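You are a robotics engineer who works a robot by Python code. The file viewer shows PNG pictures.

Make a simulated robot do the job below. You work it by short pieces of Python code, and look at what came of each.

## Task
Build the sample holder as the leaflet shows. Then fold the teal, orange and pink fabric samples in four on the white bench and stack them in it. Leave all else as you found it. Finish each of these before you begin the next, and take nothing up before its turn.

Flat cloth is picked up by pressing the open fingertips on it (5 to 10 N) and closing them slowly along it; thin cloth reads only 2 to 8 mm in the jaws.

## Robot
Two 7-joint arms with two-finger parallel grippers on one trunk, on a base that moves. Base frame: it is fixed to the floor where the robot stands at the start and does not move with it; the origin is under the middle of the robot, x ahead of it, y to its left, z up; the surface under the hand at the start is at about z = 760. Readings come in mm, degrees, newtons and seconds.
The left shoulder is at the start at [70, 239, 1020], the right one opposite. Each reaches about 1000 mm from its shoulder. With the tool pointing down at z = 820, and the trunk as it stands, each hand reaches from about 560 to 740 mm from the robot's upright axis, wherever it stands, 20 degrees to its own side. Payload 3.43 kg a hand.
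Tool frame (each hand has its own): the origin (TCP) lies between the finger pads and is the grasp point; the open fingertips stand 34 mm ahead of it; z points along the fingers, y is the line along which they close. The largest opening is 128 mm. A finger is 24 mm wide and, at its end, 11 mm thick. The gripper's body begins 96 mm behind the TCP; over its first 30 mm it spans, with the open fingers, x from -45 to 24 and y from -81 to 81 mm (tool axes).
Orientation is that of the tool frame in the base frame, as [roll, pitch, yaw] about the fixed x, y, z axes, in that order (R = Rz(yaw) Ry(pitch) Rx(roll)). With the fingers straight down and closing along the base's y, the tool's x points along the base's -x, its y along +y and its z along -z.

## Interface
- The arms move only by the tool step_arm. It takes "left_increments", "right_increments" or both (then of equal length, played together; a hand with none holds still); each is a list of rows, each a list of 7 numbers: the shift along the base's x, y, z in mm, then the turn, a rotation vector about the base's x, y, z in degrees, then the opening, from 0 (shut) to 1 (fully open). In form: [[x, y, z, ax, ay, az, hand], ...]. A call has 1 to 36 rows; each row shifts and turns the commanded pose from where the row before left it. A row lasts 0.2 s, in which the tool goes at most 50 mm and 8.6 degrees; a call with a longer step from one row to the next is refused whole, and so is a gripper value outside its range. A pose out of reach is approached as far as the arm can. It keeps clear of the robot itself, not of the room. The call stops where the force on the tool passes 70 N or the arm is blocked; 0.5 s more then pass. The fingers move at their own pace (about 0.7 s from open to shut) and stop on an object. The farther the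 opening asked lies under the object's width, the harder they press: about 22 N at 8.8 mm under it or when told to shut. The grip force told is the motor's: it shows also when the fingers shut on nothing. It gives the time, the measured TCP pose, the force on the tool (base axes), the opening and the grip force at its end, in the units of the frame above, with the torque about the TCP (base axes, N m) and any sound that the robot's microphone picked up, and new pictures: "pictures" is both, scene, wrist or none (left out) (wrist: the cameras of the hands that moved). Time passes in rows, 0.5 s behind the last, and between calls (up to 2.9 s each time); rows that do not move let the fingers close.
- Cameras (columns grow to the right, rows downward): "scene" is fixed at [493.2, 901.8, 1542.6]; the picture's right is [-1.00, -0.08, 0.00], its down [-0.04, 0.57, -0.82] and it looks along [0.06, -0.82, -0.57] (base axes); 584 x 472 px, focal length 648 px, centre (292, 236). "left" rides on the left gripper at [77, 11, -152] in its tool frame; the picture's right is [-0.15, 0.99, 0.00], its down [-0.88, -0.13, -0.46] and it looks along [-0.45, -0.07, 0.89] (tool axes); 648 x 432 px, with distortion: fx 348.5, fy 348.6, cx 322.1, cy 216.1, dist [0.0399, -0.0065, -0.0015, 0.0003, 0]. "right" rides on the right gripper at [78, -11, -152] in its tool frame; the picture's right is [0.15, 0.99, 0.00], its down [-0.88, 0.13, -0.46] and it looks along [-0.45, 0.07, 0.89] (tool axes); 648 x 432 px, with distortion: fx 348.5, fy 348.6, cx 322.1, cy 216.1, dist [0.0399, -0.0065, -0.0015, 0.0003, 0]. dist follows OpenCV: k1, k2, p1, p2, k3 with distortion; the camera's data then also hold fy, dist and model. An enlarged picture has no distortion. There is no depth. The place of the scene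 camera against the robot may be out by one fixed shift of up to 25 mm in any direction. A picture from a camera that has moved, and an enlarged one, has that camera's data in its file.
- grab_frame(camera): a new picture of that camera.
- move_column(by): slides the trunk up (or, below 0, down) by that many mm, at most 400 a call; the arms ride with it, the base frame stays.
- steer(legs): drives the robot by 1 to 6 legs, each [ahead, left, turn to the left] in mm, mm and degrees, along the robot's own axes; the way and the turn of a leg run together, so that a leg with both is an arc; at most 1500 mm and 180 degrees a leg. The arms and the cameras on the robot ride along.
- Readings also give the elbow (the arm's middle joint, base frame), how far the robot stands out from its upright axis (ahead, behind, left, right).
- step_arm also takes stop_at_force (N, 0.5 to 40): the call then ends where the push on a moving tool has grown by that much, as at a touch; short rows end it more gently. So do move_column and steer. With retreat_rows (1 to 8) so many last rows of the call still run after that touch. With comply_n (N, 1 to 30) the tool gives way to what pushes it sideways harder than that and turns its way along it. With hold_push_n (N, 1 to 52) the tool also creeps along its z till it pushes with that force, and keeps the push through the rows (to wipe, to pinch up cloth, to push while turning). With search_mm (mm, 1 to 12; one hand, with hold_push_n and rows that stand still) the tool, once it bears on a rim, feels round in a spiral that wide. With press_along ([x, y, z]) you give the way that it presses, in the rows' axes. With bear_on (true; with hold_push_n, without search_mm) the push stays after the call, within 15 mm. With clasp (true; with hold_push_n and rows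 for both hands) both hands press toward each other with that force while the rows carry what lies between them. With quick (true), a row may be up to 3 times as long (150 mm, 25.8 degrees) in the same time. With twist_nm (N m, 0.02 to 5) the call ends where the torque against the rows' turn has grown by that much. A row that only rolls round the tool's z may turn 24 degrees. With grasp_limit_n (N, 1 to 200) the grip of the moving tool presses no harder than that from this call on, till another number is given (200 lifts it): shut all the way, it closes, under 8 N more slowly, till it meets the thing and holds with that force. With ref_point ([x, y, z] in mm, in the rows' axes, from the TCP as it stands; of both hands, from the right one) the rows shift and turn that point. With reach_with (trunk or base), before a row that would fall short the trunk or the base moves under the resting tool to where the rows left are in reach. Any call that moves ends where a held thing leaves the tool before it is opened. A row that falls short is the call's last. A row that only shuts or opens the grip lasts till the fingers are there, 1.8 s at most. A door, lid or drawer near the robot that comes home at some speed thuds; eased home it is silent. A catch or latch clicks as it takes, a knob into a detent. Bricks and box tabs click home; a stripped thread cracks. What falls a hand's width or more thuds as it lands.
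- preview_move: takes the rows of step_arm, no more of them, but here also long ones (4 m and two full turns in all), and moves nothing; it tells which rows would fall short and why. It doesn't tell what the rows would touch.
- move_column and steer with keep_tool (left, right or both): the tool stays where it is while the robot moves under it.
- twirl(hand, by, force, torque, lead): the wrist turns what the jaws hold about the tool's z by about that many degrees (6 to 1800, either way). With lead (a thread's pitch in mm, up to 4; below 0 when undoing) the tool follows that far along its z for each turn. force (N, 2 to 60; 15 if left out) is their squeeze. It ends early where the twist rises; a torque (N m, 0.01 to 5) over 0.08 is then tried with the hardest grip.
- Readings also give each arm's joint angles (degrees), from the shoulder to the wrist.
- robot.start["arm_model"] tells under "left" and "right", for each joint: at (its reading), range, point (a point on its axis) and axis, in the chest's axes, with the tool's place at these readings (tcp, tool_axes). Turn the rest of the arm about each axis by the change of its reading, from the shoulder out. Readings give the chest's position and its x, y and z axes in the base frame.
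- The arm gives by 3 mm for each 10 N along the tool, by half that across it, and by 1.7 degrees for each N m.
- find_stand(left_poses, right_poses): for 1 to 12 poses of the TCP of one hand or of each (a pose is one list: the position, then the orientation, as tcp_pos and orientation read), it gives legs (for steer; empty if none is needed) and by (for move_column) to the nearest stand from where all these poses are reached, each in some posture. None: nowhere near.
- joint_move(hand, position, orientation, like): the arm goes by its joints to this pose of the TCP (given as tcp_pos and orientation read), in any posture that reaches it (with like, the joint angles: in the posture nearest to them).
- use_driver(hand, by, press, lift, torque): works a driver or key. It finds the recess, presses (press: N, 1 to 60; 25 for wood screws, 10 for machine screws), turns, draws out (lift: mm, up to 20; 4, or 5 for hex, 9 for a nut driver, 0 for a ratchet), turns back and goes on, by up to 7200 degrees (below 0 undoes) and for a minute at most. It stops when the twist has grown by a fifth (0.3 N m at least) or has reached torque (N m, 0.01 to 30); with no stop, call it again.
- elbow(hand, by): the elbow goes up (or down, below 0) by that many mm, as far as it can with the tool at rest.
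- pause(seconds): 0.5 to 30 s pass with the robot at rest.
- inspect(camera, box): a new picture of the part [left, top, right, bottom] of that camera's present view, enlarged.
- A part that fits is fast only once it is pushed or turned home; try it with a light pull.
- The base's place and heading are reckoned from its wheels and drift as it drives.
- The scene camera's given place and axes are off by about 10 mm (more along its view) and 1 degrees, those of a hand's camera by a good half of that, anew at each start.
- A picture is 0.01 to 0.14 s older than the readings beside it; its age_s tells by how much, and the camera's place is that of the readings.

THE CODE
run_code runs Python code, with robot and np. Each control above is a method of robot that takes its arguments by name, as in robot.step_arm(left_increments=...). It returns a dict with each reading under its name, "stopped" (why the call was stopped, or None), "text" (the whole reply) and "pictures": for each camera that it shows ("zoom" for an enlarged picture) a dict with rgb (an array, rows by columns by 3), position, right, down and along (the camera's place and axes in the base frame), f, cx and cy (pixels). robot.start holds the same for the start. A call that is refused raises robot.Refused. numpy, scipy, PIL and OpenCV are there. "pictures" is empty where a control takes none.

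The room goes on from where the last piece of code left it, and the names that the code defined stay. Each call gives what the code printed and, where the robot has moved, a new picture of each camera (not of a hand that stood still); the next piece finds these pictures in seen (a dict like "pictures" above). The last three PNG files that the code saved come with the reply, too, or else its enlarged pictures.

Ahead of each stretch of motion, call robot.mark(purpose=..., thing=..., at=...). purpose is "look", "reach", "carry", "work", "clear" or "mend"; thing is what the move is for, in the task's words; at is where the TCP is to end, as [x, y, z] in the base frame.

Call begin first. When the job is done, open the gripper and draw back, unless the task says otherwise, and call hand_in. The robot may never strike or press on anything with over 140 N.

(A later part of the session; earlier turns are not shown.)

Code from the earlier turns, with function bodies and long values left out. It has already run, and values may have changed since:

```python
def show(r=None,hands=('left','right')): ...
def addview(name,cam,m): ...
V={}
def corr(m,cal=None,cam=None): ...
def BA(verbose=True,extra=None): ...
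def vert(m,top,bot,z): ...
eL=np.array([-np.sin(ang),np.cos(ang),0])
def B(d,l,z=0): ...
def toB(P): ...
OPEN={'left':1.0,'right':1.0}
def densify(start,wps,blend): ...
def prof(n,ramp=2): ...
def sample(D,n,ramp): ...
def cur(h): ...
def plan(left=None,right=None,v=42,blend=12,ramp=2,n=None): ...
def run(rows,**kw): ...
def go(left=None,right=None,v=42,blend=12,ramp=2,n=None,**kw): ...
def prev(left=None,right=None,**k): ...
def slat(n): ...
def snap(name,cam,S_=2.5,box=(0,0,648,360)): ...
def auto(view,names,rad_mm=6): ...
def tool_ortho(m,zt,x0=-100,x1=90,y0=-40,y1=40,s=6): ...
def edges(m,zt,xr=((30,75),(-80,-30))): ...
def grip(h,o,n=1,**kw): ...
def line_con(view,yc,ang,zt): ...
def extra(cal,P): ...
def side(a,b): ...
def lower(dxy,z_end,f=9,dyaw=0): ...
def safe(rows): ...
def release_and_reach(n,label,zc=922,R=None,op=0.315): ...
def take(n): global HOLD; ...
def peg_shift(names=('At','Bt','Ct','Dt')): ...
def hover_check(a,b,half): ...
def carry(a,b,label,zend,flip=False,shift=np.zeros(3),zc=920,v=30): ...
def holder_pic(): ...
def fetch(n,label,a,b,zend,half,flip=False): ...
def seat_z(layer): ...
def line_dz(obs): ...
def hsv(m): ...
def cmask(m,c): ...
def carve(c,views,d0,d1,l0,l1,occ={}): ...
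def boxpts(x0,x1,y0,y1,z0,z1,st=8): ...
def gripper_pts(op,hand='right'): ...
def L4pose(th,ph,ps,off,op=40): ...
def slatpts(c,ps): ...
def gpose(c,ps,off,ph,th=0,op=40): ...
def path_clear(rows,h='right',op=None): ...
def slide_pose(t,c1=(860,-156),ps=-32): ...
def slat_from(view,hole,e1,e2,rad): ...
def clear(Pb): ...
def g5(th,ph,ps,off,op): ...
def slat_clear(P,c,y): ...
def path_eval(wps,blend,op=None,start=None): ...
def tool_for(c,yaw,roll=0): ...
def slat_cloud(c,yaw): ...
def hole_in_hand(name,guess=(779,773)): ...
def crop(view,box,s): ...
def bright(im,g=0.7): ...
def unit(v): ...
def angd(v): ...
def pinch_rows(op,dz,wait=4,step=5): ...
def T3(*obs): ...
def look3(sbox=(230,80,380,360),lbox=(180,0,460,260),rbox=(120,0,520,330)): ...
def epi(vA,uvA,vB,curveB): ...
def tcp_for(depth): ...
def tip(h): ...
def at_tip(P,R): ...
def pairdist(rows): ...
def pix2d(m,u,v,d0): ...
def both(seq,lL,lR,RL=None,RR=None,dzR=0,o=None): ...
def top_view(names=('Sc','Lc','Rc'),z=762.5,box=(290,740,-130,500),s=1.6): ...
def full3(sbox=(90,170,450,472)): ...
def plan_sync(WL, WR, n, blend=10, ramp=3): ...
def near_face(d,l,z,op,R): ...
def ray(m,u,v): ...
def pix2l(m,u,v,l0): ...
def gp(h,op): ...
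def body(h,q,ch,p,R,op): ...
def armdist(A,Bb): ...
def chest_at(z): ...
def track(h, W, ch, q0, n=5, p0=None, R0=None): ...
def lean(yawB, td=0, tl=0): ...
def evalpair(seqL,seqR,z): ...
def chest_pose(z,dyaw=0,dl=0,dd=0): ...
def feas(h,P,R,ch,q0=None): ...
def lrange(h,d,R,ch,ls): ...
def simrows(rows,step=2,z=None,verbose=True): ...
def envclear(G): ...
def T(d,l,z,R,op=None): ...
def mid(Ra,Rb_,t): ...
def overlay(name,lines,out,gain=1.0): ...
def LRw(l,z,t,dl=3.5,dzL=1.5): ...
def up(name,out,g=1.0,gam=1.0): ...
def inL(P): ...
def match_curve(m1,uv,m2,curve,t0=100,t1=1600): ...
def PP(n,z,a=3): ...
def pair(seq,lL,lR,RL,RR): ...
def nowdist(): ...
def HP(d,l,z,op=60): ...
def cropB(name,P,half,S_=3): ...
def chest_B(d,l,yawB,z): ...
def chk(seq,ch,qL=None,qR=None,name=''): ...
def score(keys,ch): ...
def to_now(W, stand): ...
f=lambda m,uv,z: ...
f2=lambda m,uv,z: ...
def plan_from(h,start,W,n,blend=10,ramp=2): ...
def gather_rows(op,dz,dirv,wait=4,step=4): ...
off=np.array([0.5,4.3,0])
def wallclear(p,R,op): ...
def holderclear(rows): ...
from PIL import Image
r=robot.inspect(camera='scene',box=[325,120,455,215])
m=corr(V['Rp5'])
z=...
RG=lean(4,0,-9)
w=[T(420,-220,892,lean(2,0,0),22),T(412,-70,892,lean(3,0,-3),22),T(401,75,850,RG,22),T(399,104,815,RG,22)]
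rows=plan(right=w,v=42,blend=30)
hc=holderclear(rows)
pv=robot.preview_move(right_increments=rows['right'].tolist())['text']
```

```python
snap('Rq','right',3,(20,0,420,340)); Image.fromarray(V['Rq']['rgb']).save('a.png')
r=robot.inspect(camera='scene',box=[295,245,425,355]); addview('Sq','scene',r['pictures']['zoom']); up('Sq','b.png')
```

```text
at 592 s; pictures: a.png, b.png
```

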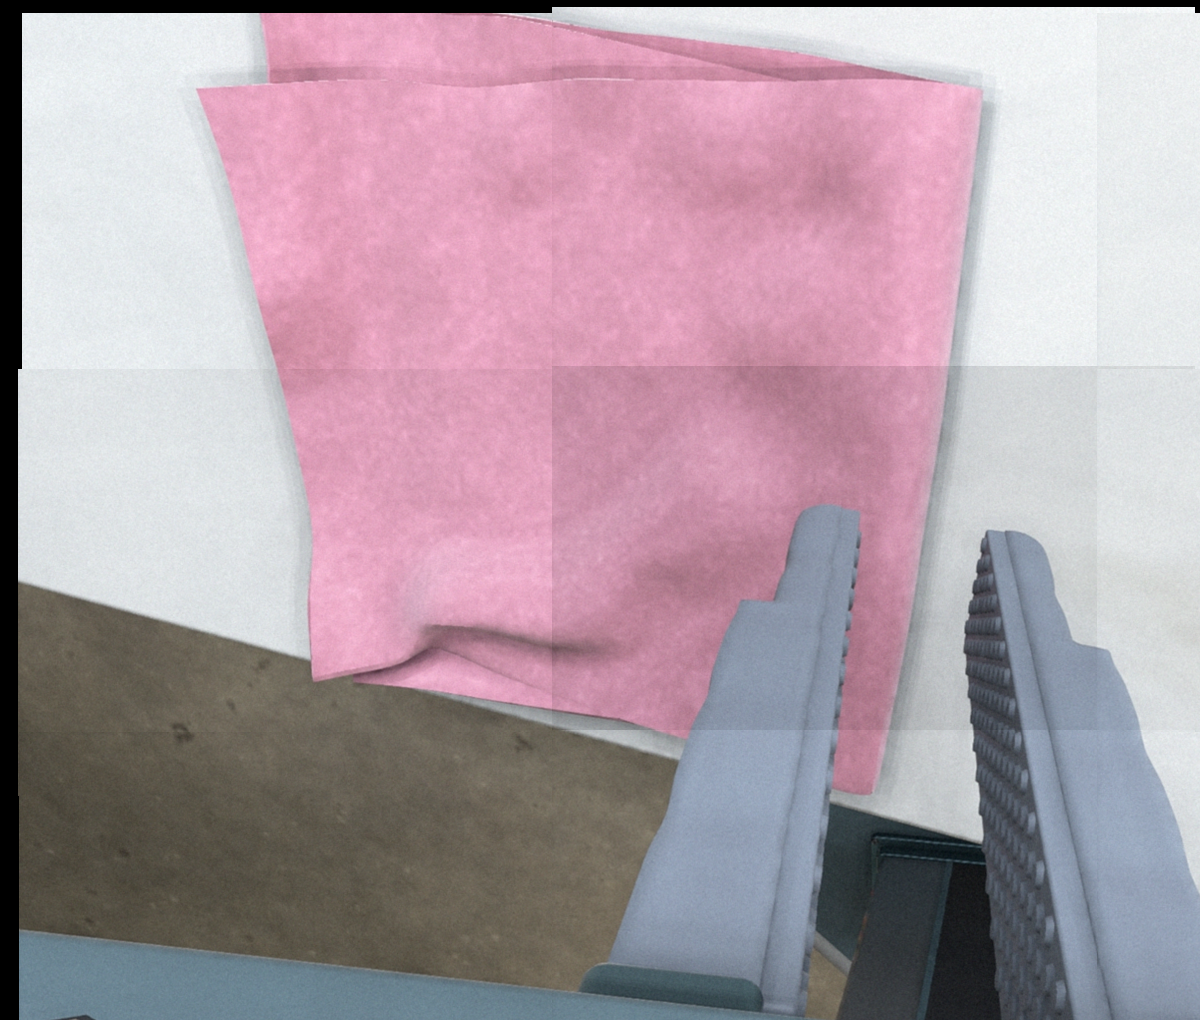

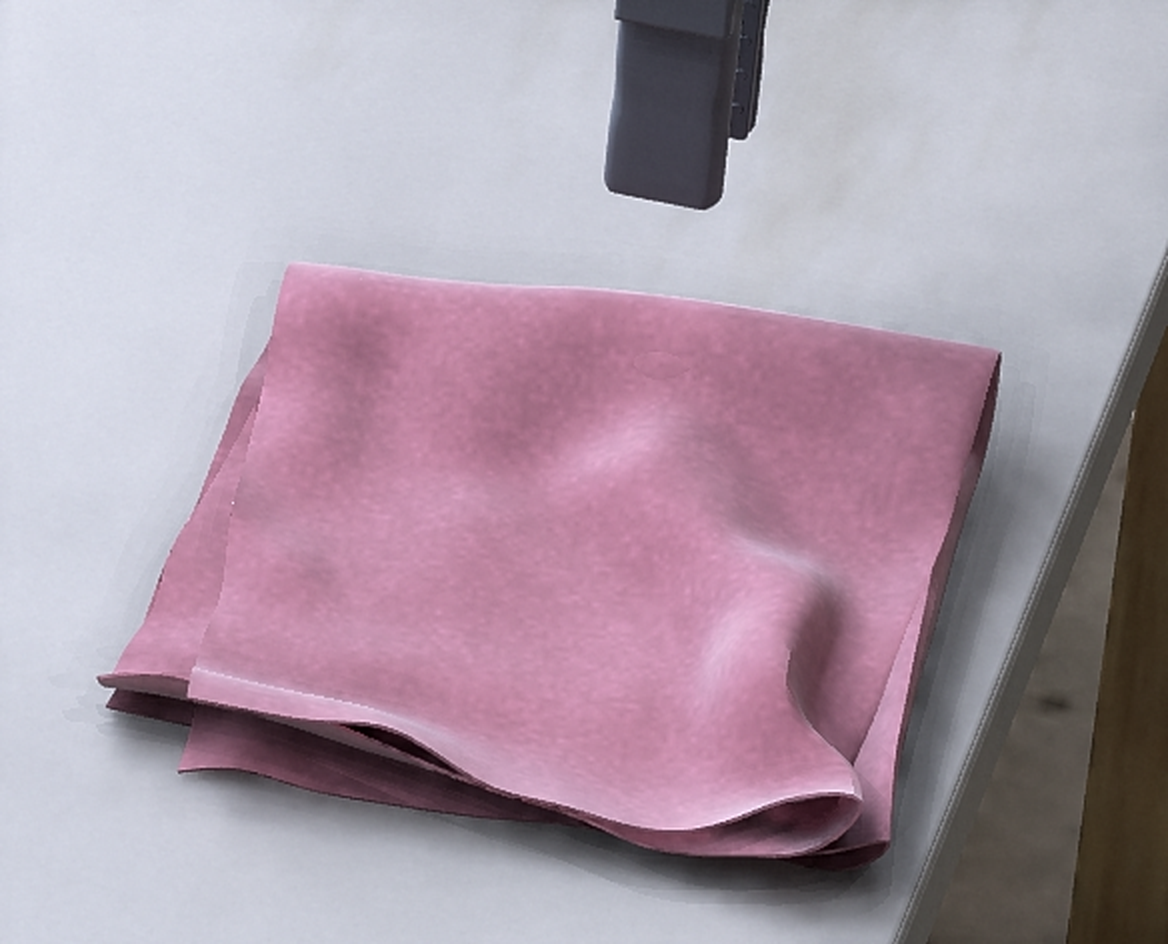

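```python
T3(('Rq',981,89),('Sq',289/2,265/2)); T3(('Rq',868,794),('Sq',1000/2,353/2))
print('top FL'); T3(('Rq',198,89),('Sq',189/2,697/2))
print('NL'); T3(('Rq',314,681),('Sq',860/2,797/2))
m=corr(V['Rq'])
for uv in [(981,89),(963,250),(947,380),(935,470),(918,570),(897,690),(876,788)]:
    print(uv,np.round(f(m,uv,768),1),np.round(f(m,uv,776),1))
ms=corr(V['Sq'])
for uv in [(450,283),(620,290),(800,318)]:
    print(uv,[np.round(f2(ms,uv,z)+off,1) for z in (772,780,788)])
print('bottom corner',np.round(f2(ms,(180,772),762)+off),'3rd',np.round(f2(ms,(107,707),765)+off),'2nd',np.round(f2(ms,(98,680),775)+off))
```

```text
[481.2 116.8 769.8] err [0.4 0.4]
[324.9 104.4 782.7] err [0.7 0.7]
top FL
[446.6 268.6 783.7] err [0.9 0.9]
NL
[315.  248.2 785.4] err [0.8 0.8]
(981, 89) [480.8 116.9 768. ] [480.6 116.1 776. ]
(963, 250) [451.7 113.2 768. ] [452.5 112.6 776. ]
(947, 380) [425.3 110.3 768. ] [427.  109.7 776. ]
(935, 470) [405.1 108.3 768. ] [407.5 107.8 776. ]
(918, 570) [380.6 106.6 768. ] [383.9 106.2 776. ]
(897, 690) [347.9 104.6 768. ] [352.3 104.3 776. ]
(876, 788) [317.9 103.8 768. ] [323.4 103.5 776. ]
(450, 283) [array([445.9, 116.5, 772. ]), array([442.8, 125.9, 780. ]), array([439.8, 135.3, 788. ])]
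(620, 290) [array([410.4, 104.9, 772. ]), array([407.7, 114.4, 780. ]), array([405., 124., 788.])]
(800, 318) [array([370.9,  99.6, 772. ]), array([368.6, 109.2, 780. ]), array([366.3, 118.8, 788. ])]
bottom corner [448. 272. 762.] 3rd [468. 263. 765.] 2nd [468. 266. 775.]
at 592 s; pictures: none, as the robot has not moved
```

```python
RG=lean(4.5,0,-9)
rows=plan(right=[T(399,114,790,RG,22),T(399,116.5,769,RG,22)],v=18,blend=6)
print(len(rows['right']))
run(rows)
dv=-RG[:,1].copy(); dv[2]=0; dv/=np.linalg.norm(dv)
if dv@eL<0: dv=-dv
print(dv, toB(tip('right')))
r=run({'right':gather_rows(22,3,dv,wait=4,step=3.2)},hold_push_n=6)
show(hands=('right',)); print(toB(tip('right')))
```

```text
4
[0.3 1.  0. ] [399.4 115.9 768.9]
t 596.3 stopped None chest z 1418.0
  right [415.8, -17.8, 798.3] [-170.8, -1.1, -15.1] F [-6.7, -2.8, 7.4] T [-0.01, -1.25, -0.27] open 5.8 grip 22.2 q [39.4, 16.6, -88.3, 96.9, -141.1, 74.3, 90.6] el [295.0, -370.0, 1095.0]
[398.1 127.5 764.7]
at 596 s; pictures: scene, right
```

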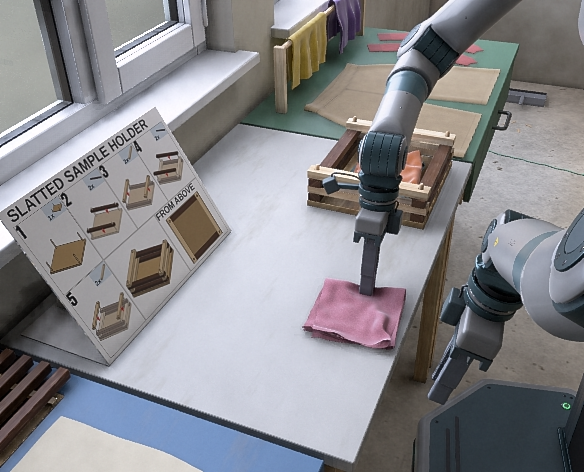

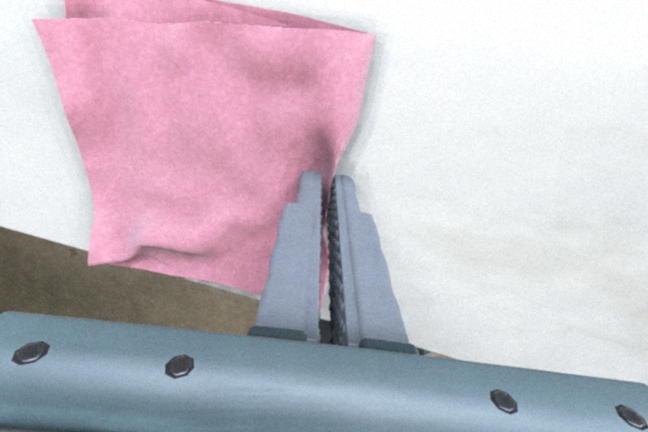

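```python
snap('Rq2','right',3,(0,0,420,340)); Image.fromarray(V['Rq2']['rgb']).save('a.png')
r=robot.inspect(camera='scene',box=[295,245,425,355]); addview('Sq2','scene',r['pictures']['zoom']); up('Sq2','b.png')
```

```text
at 596 s; pictures: a.png, b.png
```

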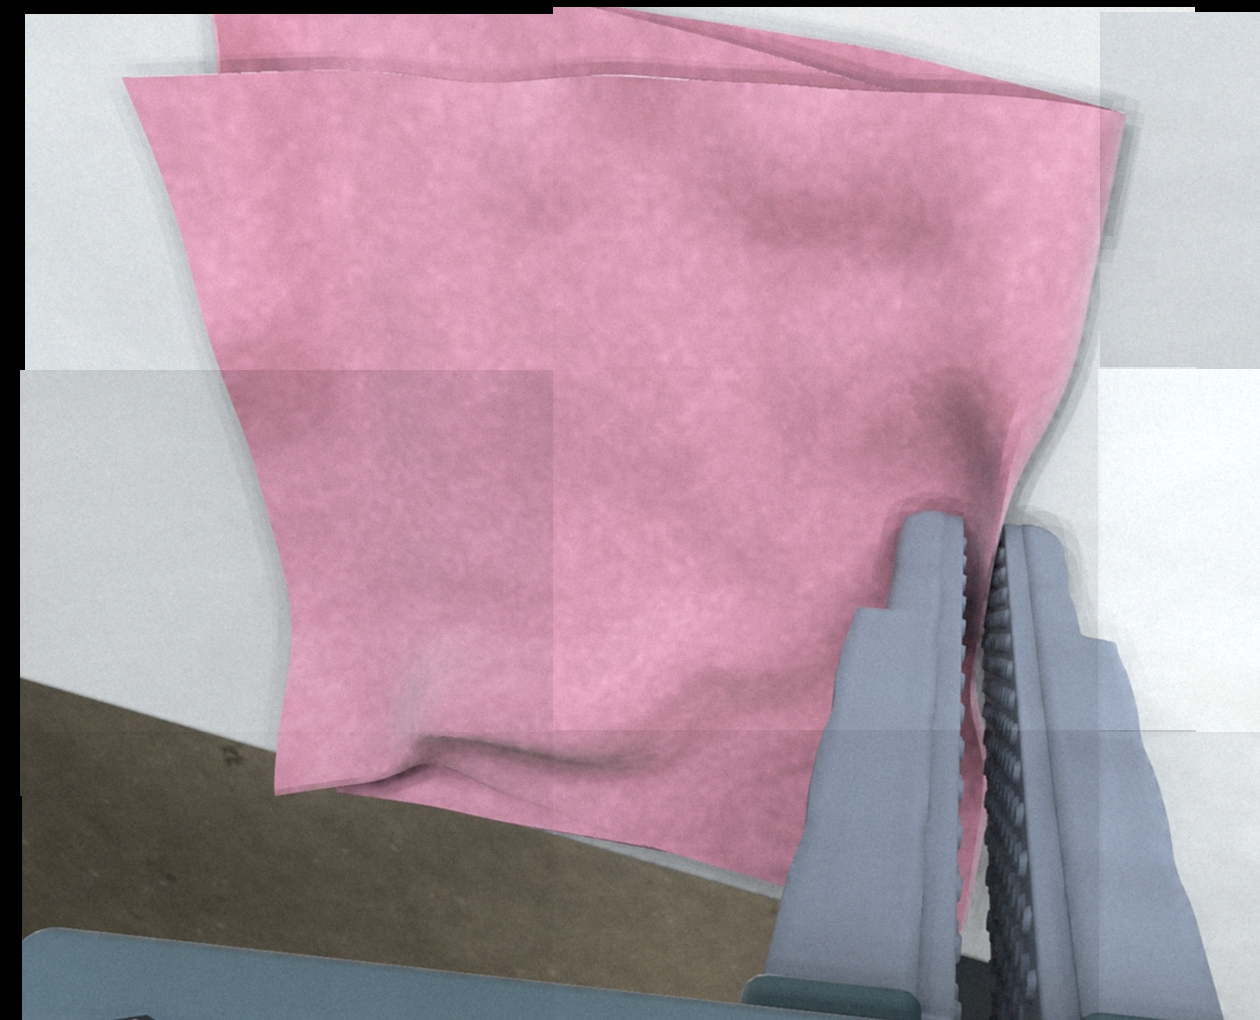

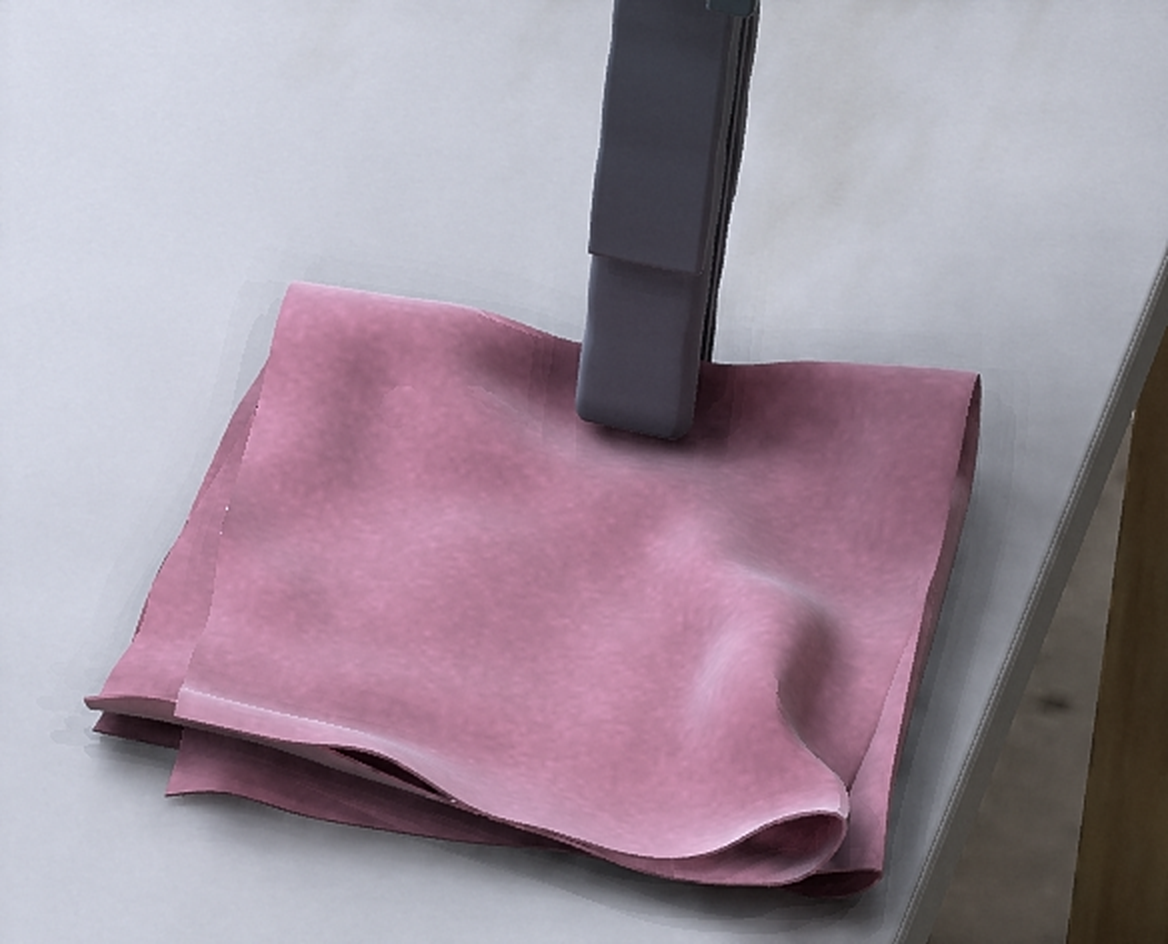

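```python
robot.mark(purpose='carry',thing='pink fabric sample',at=at_tip(B(483,-338,812),lean(-4,0,6)).tolist())
rows=plan(right=[T(398,123,790,lean(4,0,-10),0),T(408,95,855,lean(2,0,-12),0),T(445,20,925,lean(-1,0,-10),0),T(484,-56,940,lean(-3,0,-8),0)],v=22,blend=30,ramp=3)
hc=holderclear(rows); print(len(rows['right']),hc)
if hc.min()>=10 and 'every row' in robot.preview_move(right_increments=rows['right'].tolist())['text']:
    run(rows); show(hands=('right',)); print(toB(tip('right')))
```

```text
17 [154. 153. 153. 154. 156. 159. 163. 161. 152. 142. 132. 122. 111. 102.  97.  94.  93.]
t 600.2 stopped None chest z 1418.1
  right [436.2, -218.5, 971.0] [-171.9, 0.5, -22.6] F [-5.0, -0.5, -3.1] T [0.03, -0.89, -0.19] open 2.8 grip 21.9 q [50.0, 43.7, -76.0, 121.8, -121.2, 83.9, 89.4] el [264.0, -549.0, 1211.0]
[484.1 -55.6 937.3]
at 600 s; pictures: scene, right
```

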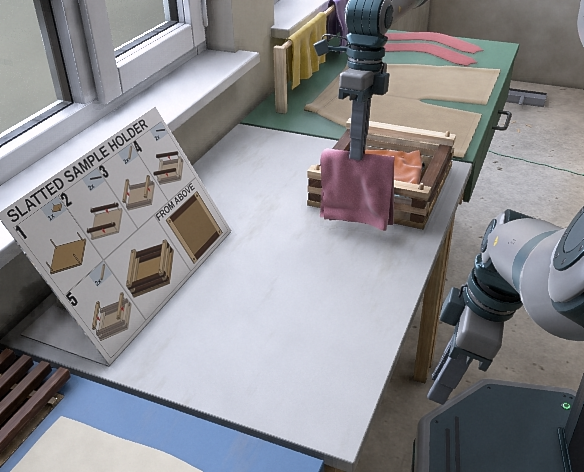

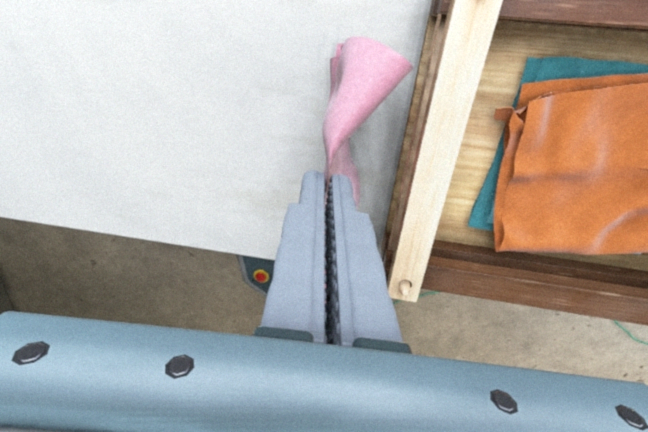

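```python
snap('Rq3','right',3,(240,10,640,310)); Image.fromarray(V['Rq3']['rgb']).save('a.png')
r=robot.inspect(camera='scene',box=[295,125,445,250]); addview('Sq3','scene',r['pictures']['zoom']); up('Sq3','b.png')
```

```text
at 601 s; pictures: a.png, b.png
```

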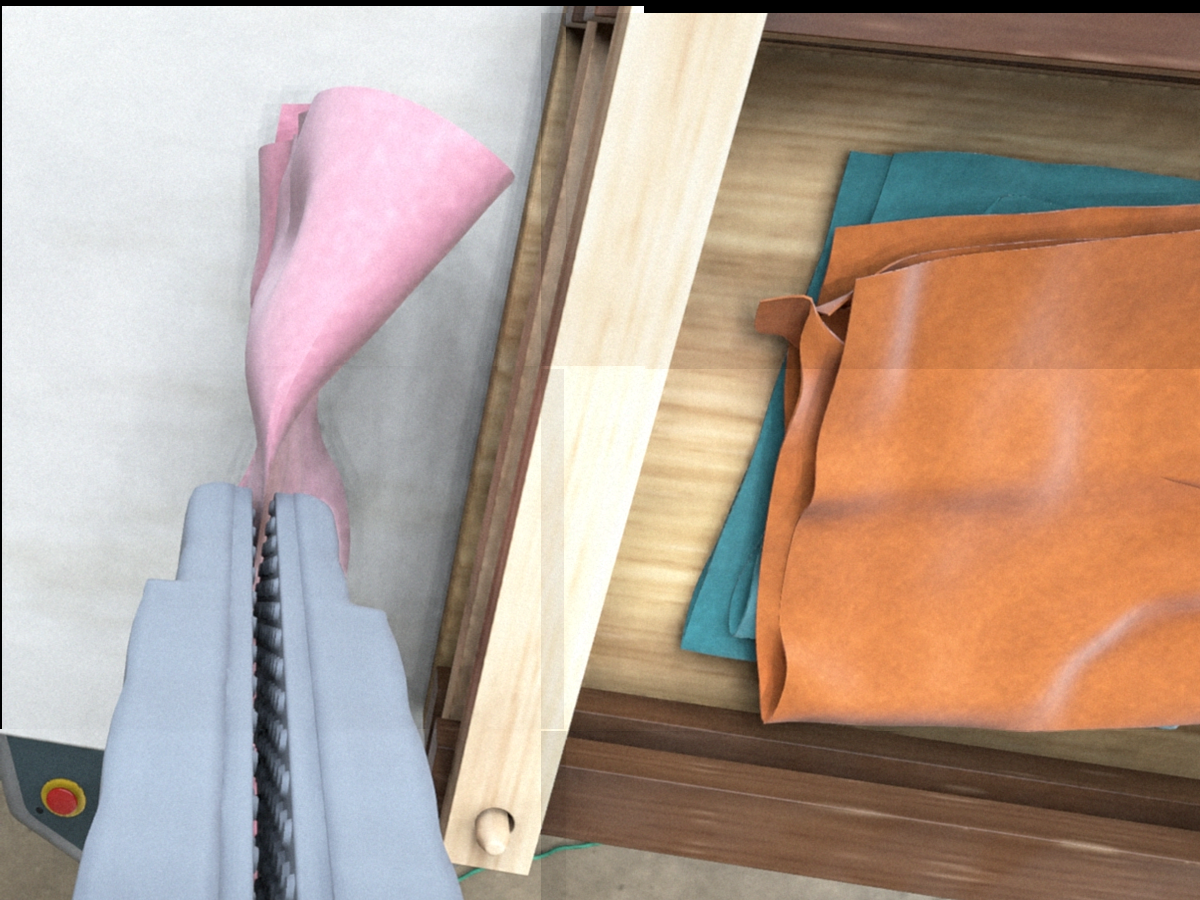

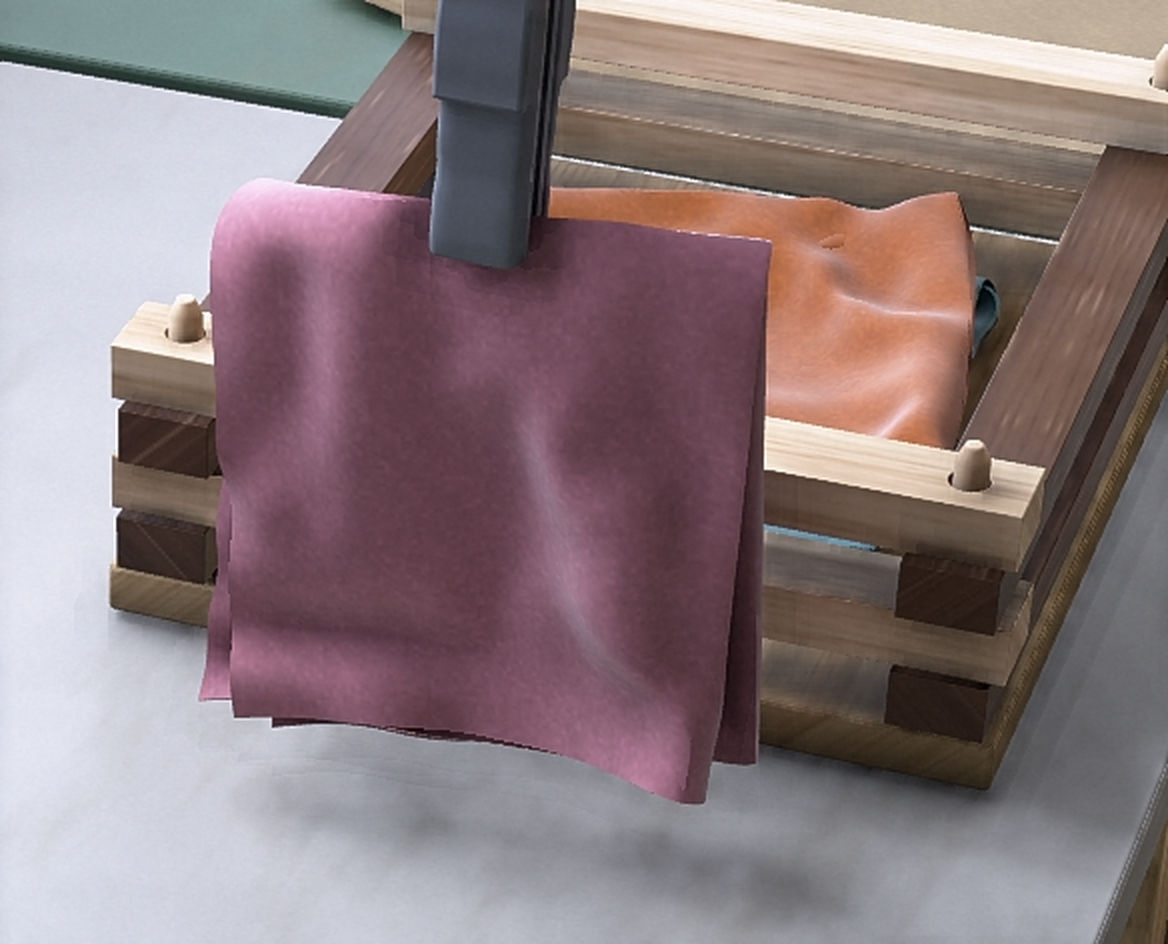

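```python
rows=plan(right=[T(484,-90,922,lean(-3,0,-12),0),T(484,-140,902,lean(-3,0,-20),0),T(484,-190,880,lean(-3,0,-26),0),T(484,-225,866,lean(-3,0,-27),0)],v=18,blend=20,ramp=2)
hc=holderclear(rows); print(len(rows['right']),hc)
if hc.min()>=10 and 'every row' in robot.preview_move(right_increments=rows['right'].tolist())['text']:
    run(rows); show(hands=('right',)); print(toB(tip('right')))
```

```text
13 [86. 78. 68. 61. 54. 47. 45. 44. 44. 47. 56. 63. 68.]
t 605.2 stopped None chest z 1417.0
  right [375.8, -388.2, 895.9] [-153.1, 1.5, -21.9] F [-5.0, -1.4, -2.5] T [0.31, -0.87, -0.41] open 2.6 grip 22.0 q [33.6, 70.4, -73.7, 110.8, -100.8, 41.4, 47.3] el [94.0, -648.0, 1278.0]
[ 483.7 -225.1  865.6]
at 605 s; pictures: scene, right
```

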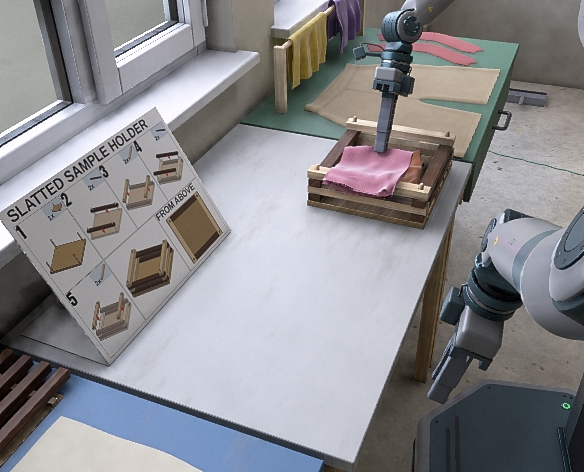

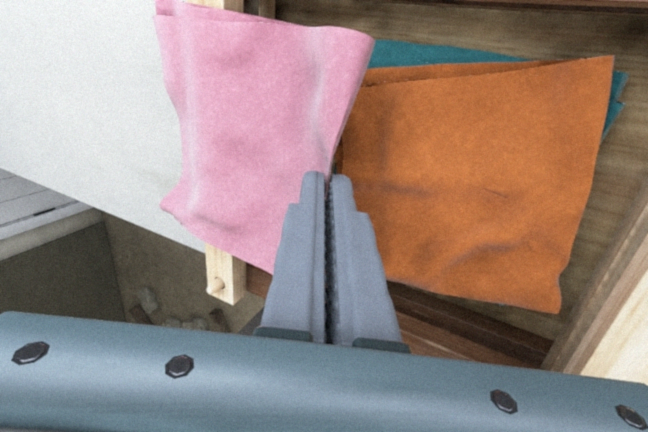

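```python
snap('Rq4','right',2.5,(130,0,640,330)); Image.fromarray(V['Rq4']['rgb']).save('a.png')
r=robot.inspect(camera='scene',box=[305,120,455,235]); addview('Sq4','scene',r['pictures']['zoom']); up('Sq4','b.png')
```

```text
at 605 s; pictures: a.png, b.png
```

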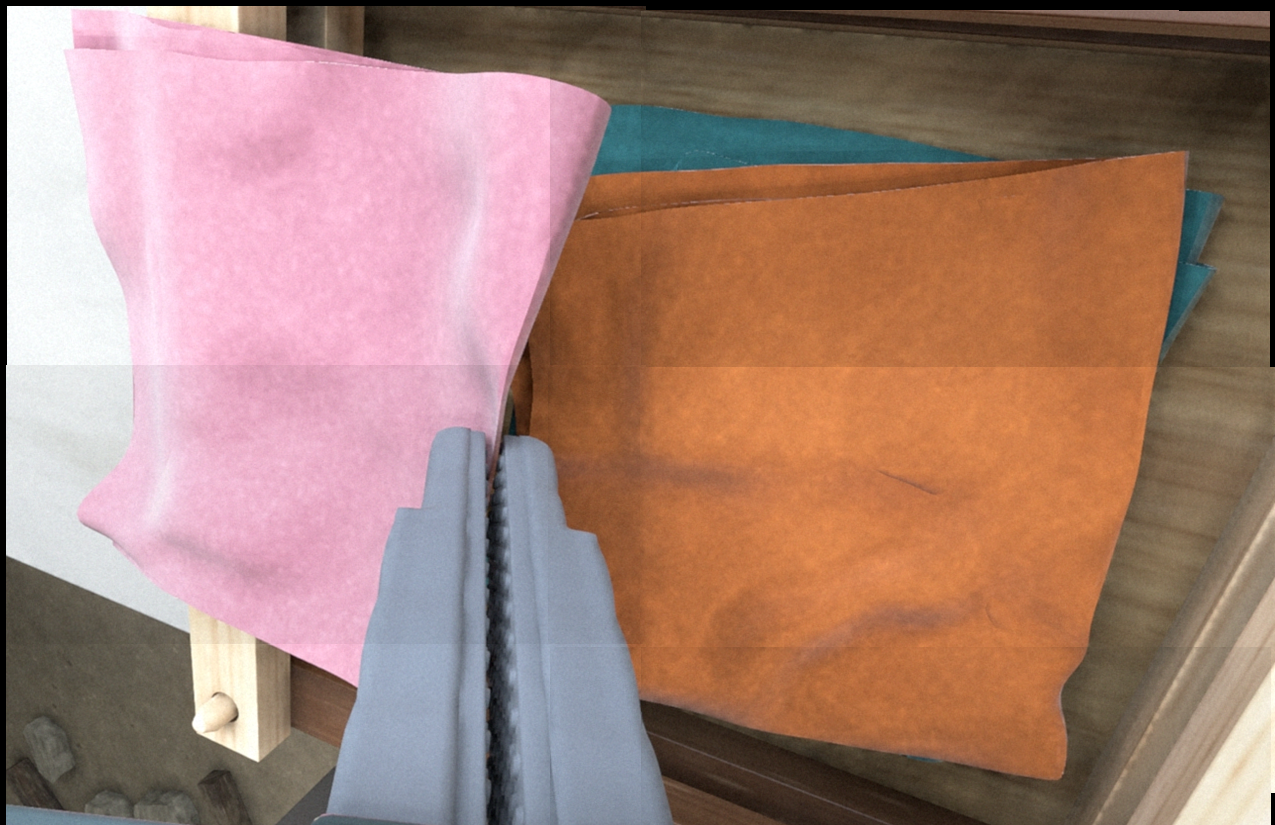

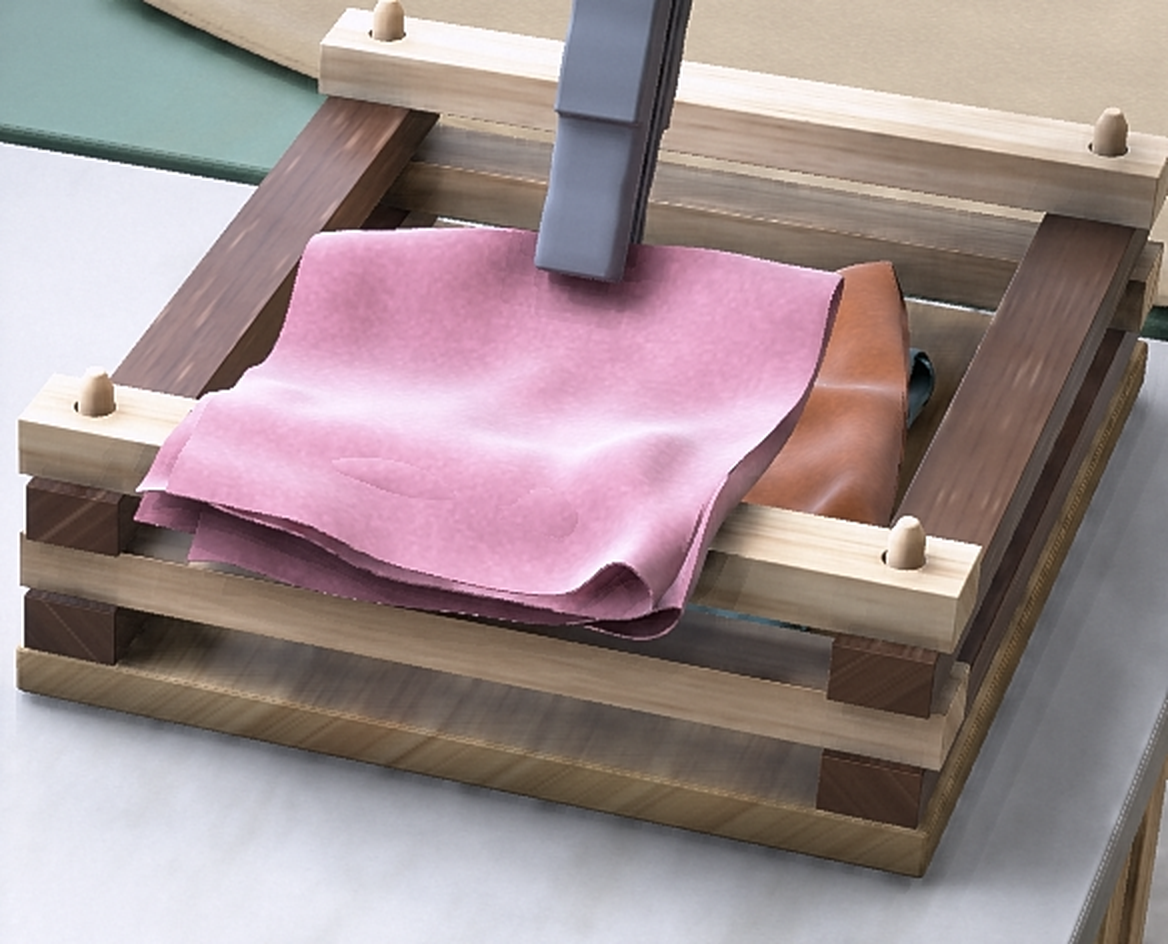

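```python
print('pink far A'); T3(('Rq4',610,104),('Sq4',311/2,238/2))
print('pink top FL'); T3(('Rq4',66,50),('Sq4',165/2,492/2))
print('pink NL up'); T3(('Rq4',80,515),('Sq4',650/2,600/2))
print('orange AB'); T3(('Rq4',1062,778),('Sq4',890/2,263/2))
ms=corr(V['Sq4'])
print('pink AB',[np.round(f2(ms,(842,275),z)+off) for z in (860,870,880)])
print('inner FL',[np.round(f2(ms,(137,490),z)+off) for z in (850,860)])
print('NL low',[np.round(f2(ms,(675,630),z)+off) for z in (845,855)])
```

```text
pink far A
[ 564.4 -235.8  856.6] err [4.1 4.1]
pink top FL
[558.8 -88.3 852.9] err [0. 0.]
pink NL up
[421.6 -76.  855.8] err [2. 2.]
orange AB
[ 424.2 -364.7  812.1] err [0.1 0.1]
pink AB [array([ 418., -258.,  860.]), array([ 414., -239.,  870.]), array([ 410., -220.,  880.])]
inner FL [array([568., -87., 850.]), array([562., -71., 860.])]
NL low [array([414., -78., 845.]), array([411., -63., 855.])]
at 605 s; pictures: none, as the robot has not moved
```

```python
rows=plan(right=[T(480,-262,853,lean(-2,0,-23),0),T(477,-298,837,lean(-1,0,-14),0),T(476,-326,822,lean(-1,0,-3),0),T(476,-338,812,lean(-1,0,4),0)],v=20,blend=15,ramp=2)
hc=holderclear(rows); print(len(rows['right']),hc)
if hc.min()>=10 and 'every row' in robot.preview_move(right_increments=rows['right'].tolist())['text']:
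    run(rows); show(hands=('right',)); print(toB(tip('right')))
```

```text
11 [73. 86. 76. 61. 49. 39. 31. 24. 18. 15. 14.]
t 607.8 stopped None chest z 1418.2
  right [336.9, -475.0, 846.2] [176.0, -0.3, -20.4] F [-5.8, 0.7, -3.1] T [-0.19, -1.02, -0.01] open 2.6 grip 21.7 q [35.2, 66.5, -78.8, 110.2, -128.5, 65.2, 65.1] el [113.0, -638.0, 1259.0]
[ 476.3 -337.7  812.3]
at 608 s; pictures: scene, right
```

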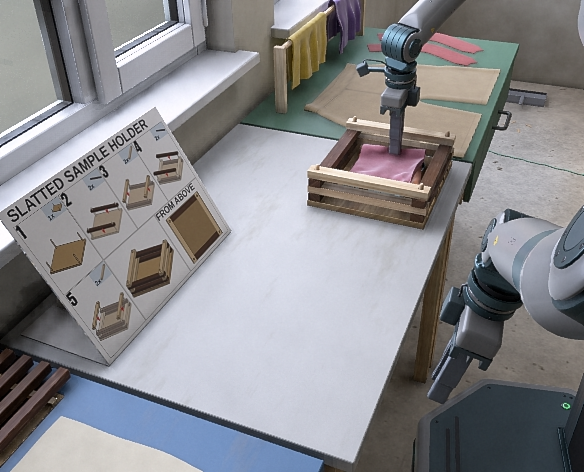

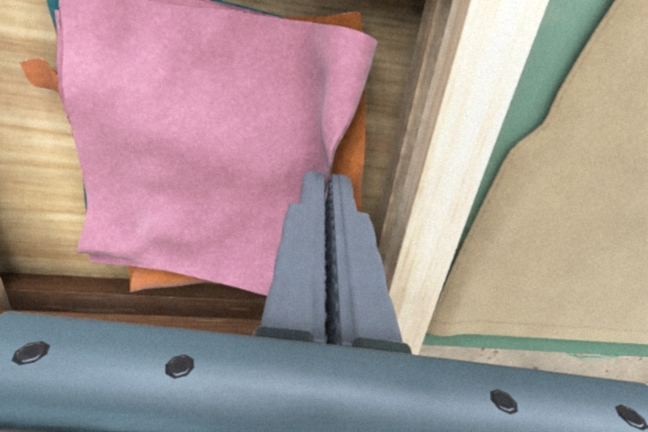

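```python
Rr=lean(-1,0,4)
robot.mark(purpose='clear',thing='pink fabric sample',at=at_tip(B(505,-290,910),lean(0,0,0)).tolist())
r0=np.array([list(eL*1.5)+[0,0,0,8/128],list(eL*1.5)+[0,0,0,16/128],[0,0,0,0,0,0,16/128],[0,0,0,0,0,0,16/128]])
print(holderclear({'right':r0}))
run({'right':r0})
rows=plan(right=[T(476,-333,835,Rr,18),T(482,-320,875,lean(0,0,2),40),T(500,-290,912,lean(0,0,0),100)],v=22,blend=15); hc=holderclear(rows); print(len(rows['right']),hc)
if hc.min()>=10:
    run(rows); show(hands=('right',)); print(toB(tip('right')))
```

```text
[16. 17. 17. 17.]
8 [19. 21. 22. 26. 39. 51. 59. 65.]
t 610.9 stopped None chest z 1418.3
  right [374.3, -439.9, 946.2] [179.7, 0.1, -19.4] F [-5.7, -0.2, -3.2] T [-0.07, -0.98, -0.08] open 99.5 grip 0.0 q [44.0, 68.4, -74.6, 119.3, -118.5, 74.4, 64.9] el [127.0, -646.0, 1290.0]
[ 499.6 -289.9  912.2]
at 611 s; pictures: scene, right
```

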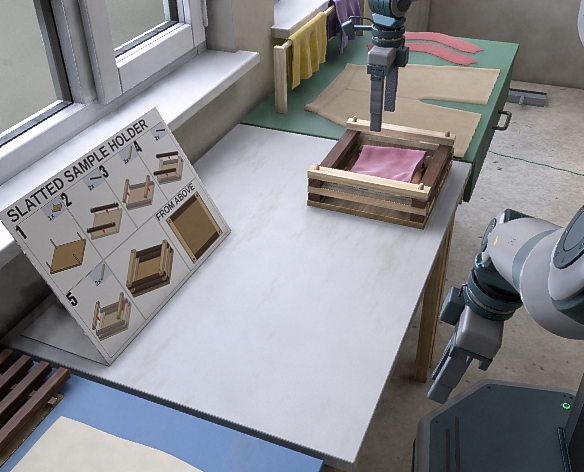

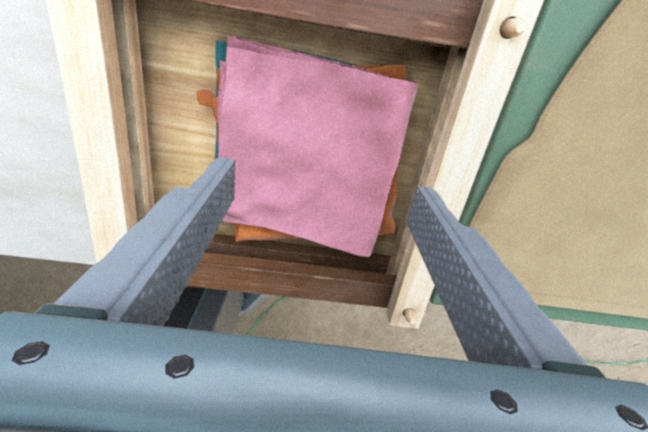

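```python
snap('Rz','right',3,(100,0,560,330)); Image.fromarray(V['Rz']['rgb']).save('a.png')
r=robot.inspect(camera='scene',box=[300,110,465,235]); addview('Sz','scene',r['pictures']['zoom']); up('Sz','b.png')
```

```text
at 611 s; pictures: a.png, b.png
```

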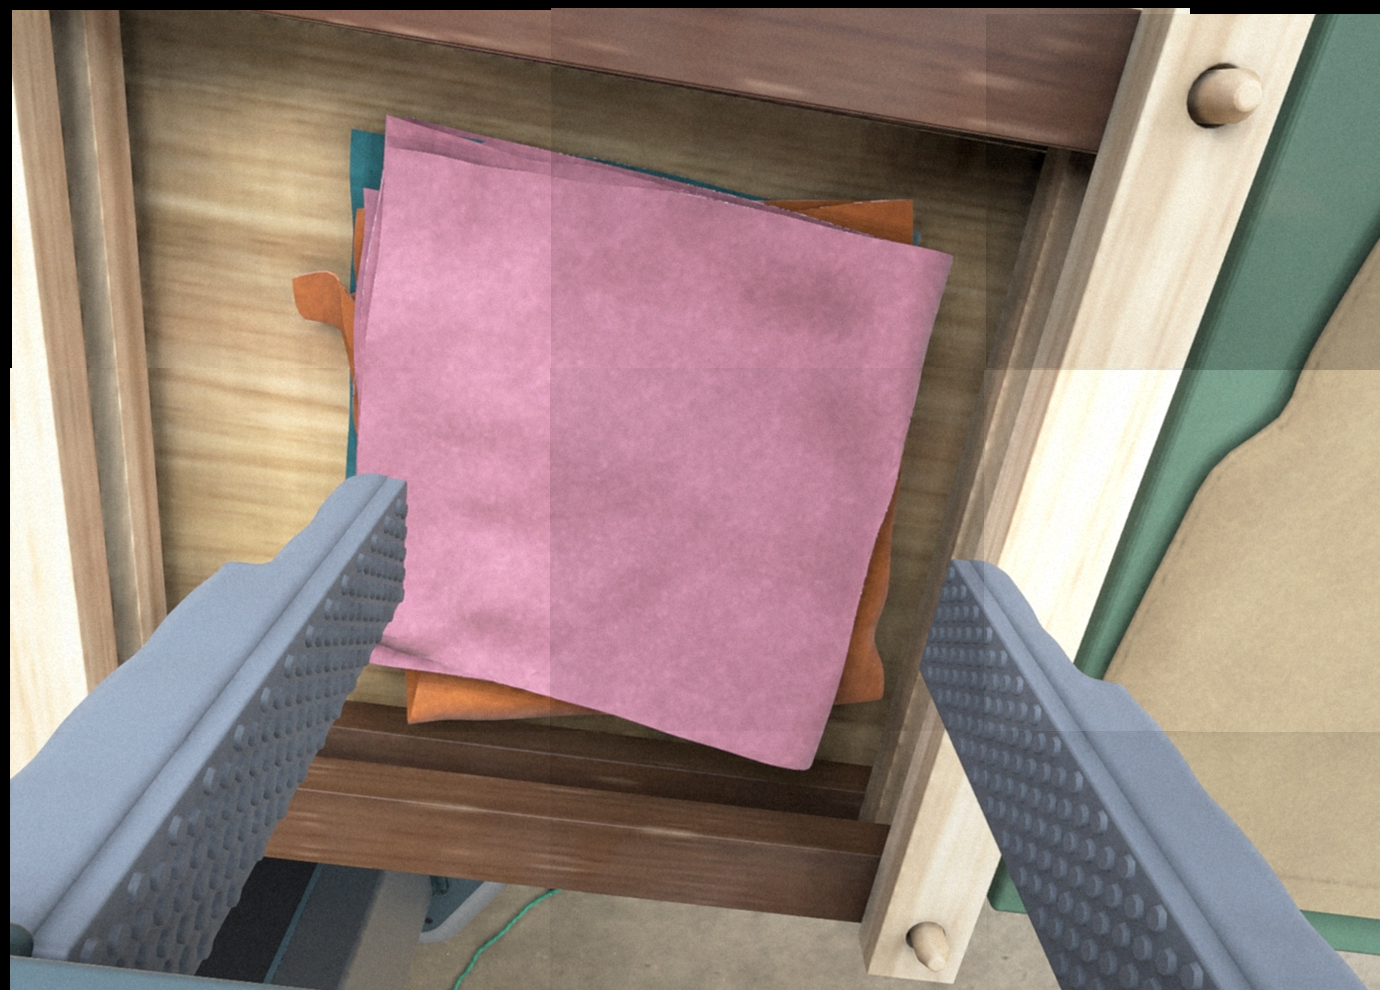

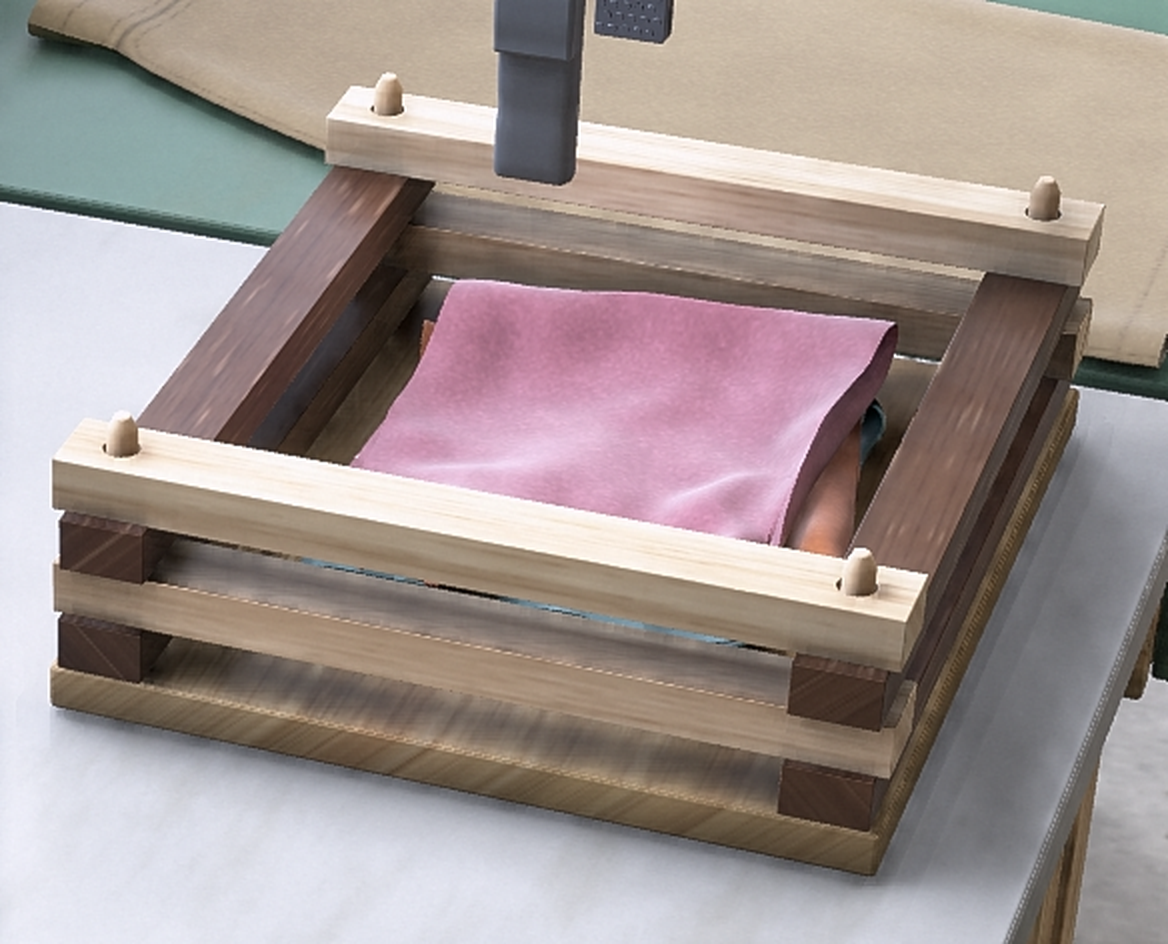

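```python
Rf=lean(0,0,0)
robot.mark(purpose='clear',thing='sample holder with the stacked samples',at=at_tip(B(290,-300,960),Rf).tolist())
rows=plan(right=[T(440,-295,950,Rf,120),T(290,-300,960,Rf,128)],v=40,blend=30)
n=len(rows['right']); o=OPEN['left']
rows['left']=np.array([[0,0,0,0,0,0,o+(1-o)*(i+1)/n] for i in range(n)])
pv=robot.preview_move(right_increments=rows['right'].tolist(),left_increments=rows['left'].tolist())['text']; print(n,pv[:300],holderclear(rows))
if 'every row' in pv:
    run(rows); show(); print(toB(tip('right')))
```

```text
8 right hand would fall short: row 6, 7, 8 (row 6: joint 4 at its end (1 is at the shoulder); short by 26.0 mm and 0.0 degrees; the last pose is in reach with the trunk moved by -450.0 mm; with reach_with the robot looks for a place from which the rows are in reach) [ 70.  80.  94.  91.  93.  98. 107. 114.]
at 611 s; pictures: scene
```

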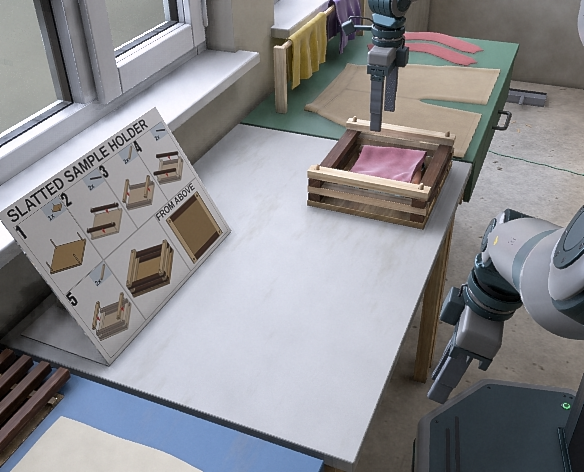

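```python
a=robot.start['pictures']['scene']['rgb']; b=robot.grab_frame(camera='scene')['pictures']['scene']['rgb']
Image.fromarray(np.hstack([a,b])).resize((1752,708),Image.LANCZOS).save('a.png')
r=robot.inspect(camera='scene',box=[0,100,240,370]); addview('Sl','scene',r['pictures']['zoom']); up('Sl','b.png')
r=robot.inspect(camera='scene',box=[300,110,465,235]); addview('Sz2','scene',r['pictures']['zoom']); up('Sz2','c.png')
```

```text
at 611 s; pictures: a.png, b.png, c.png
```

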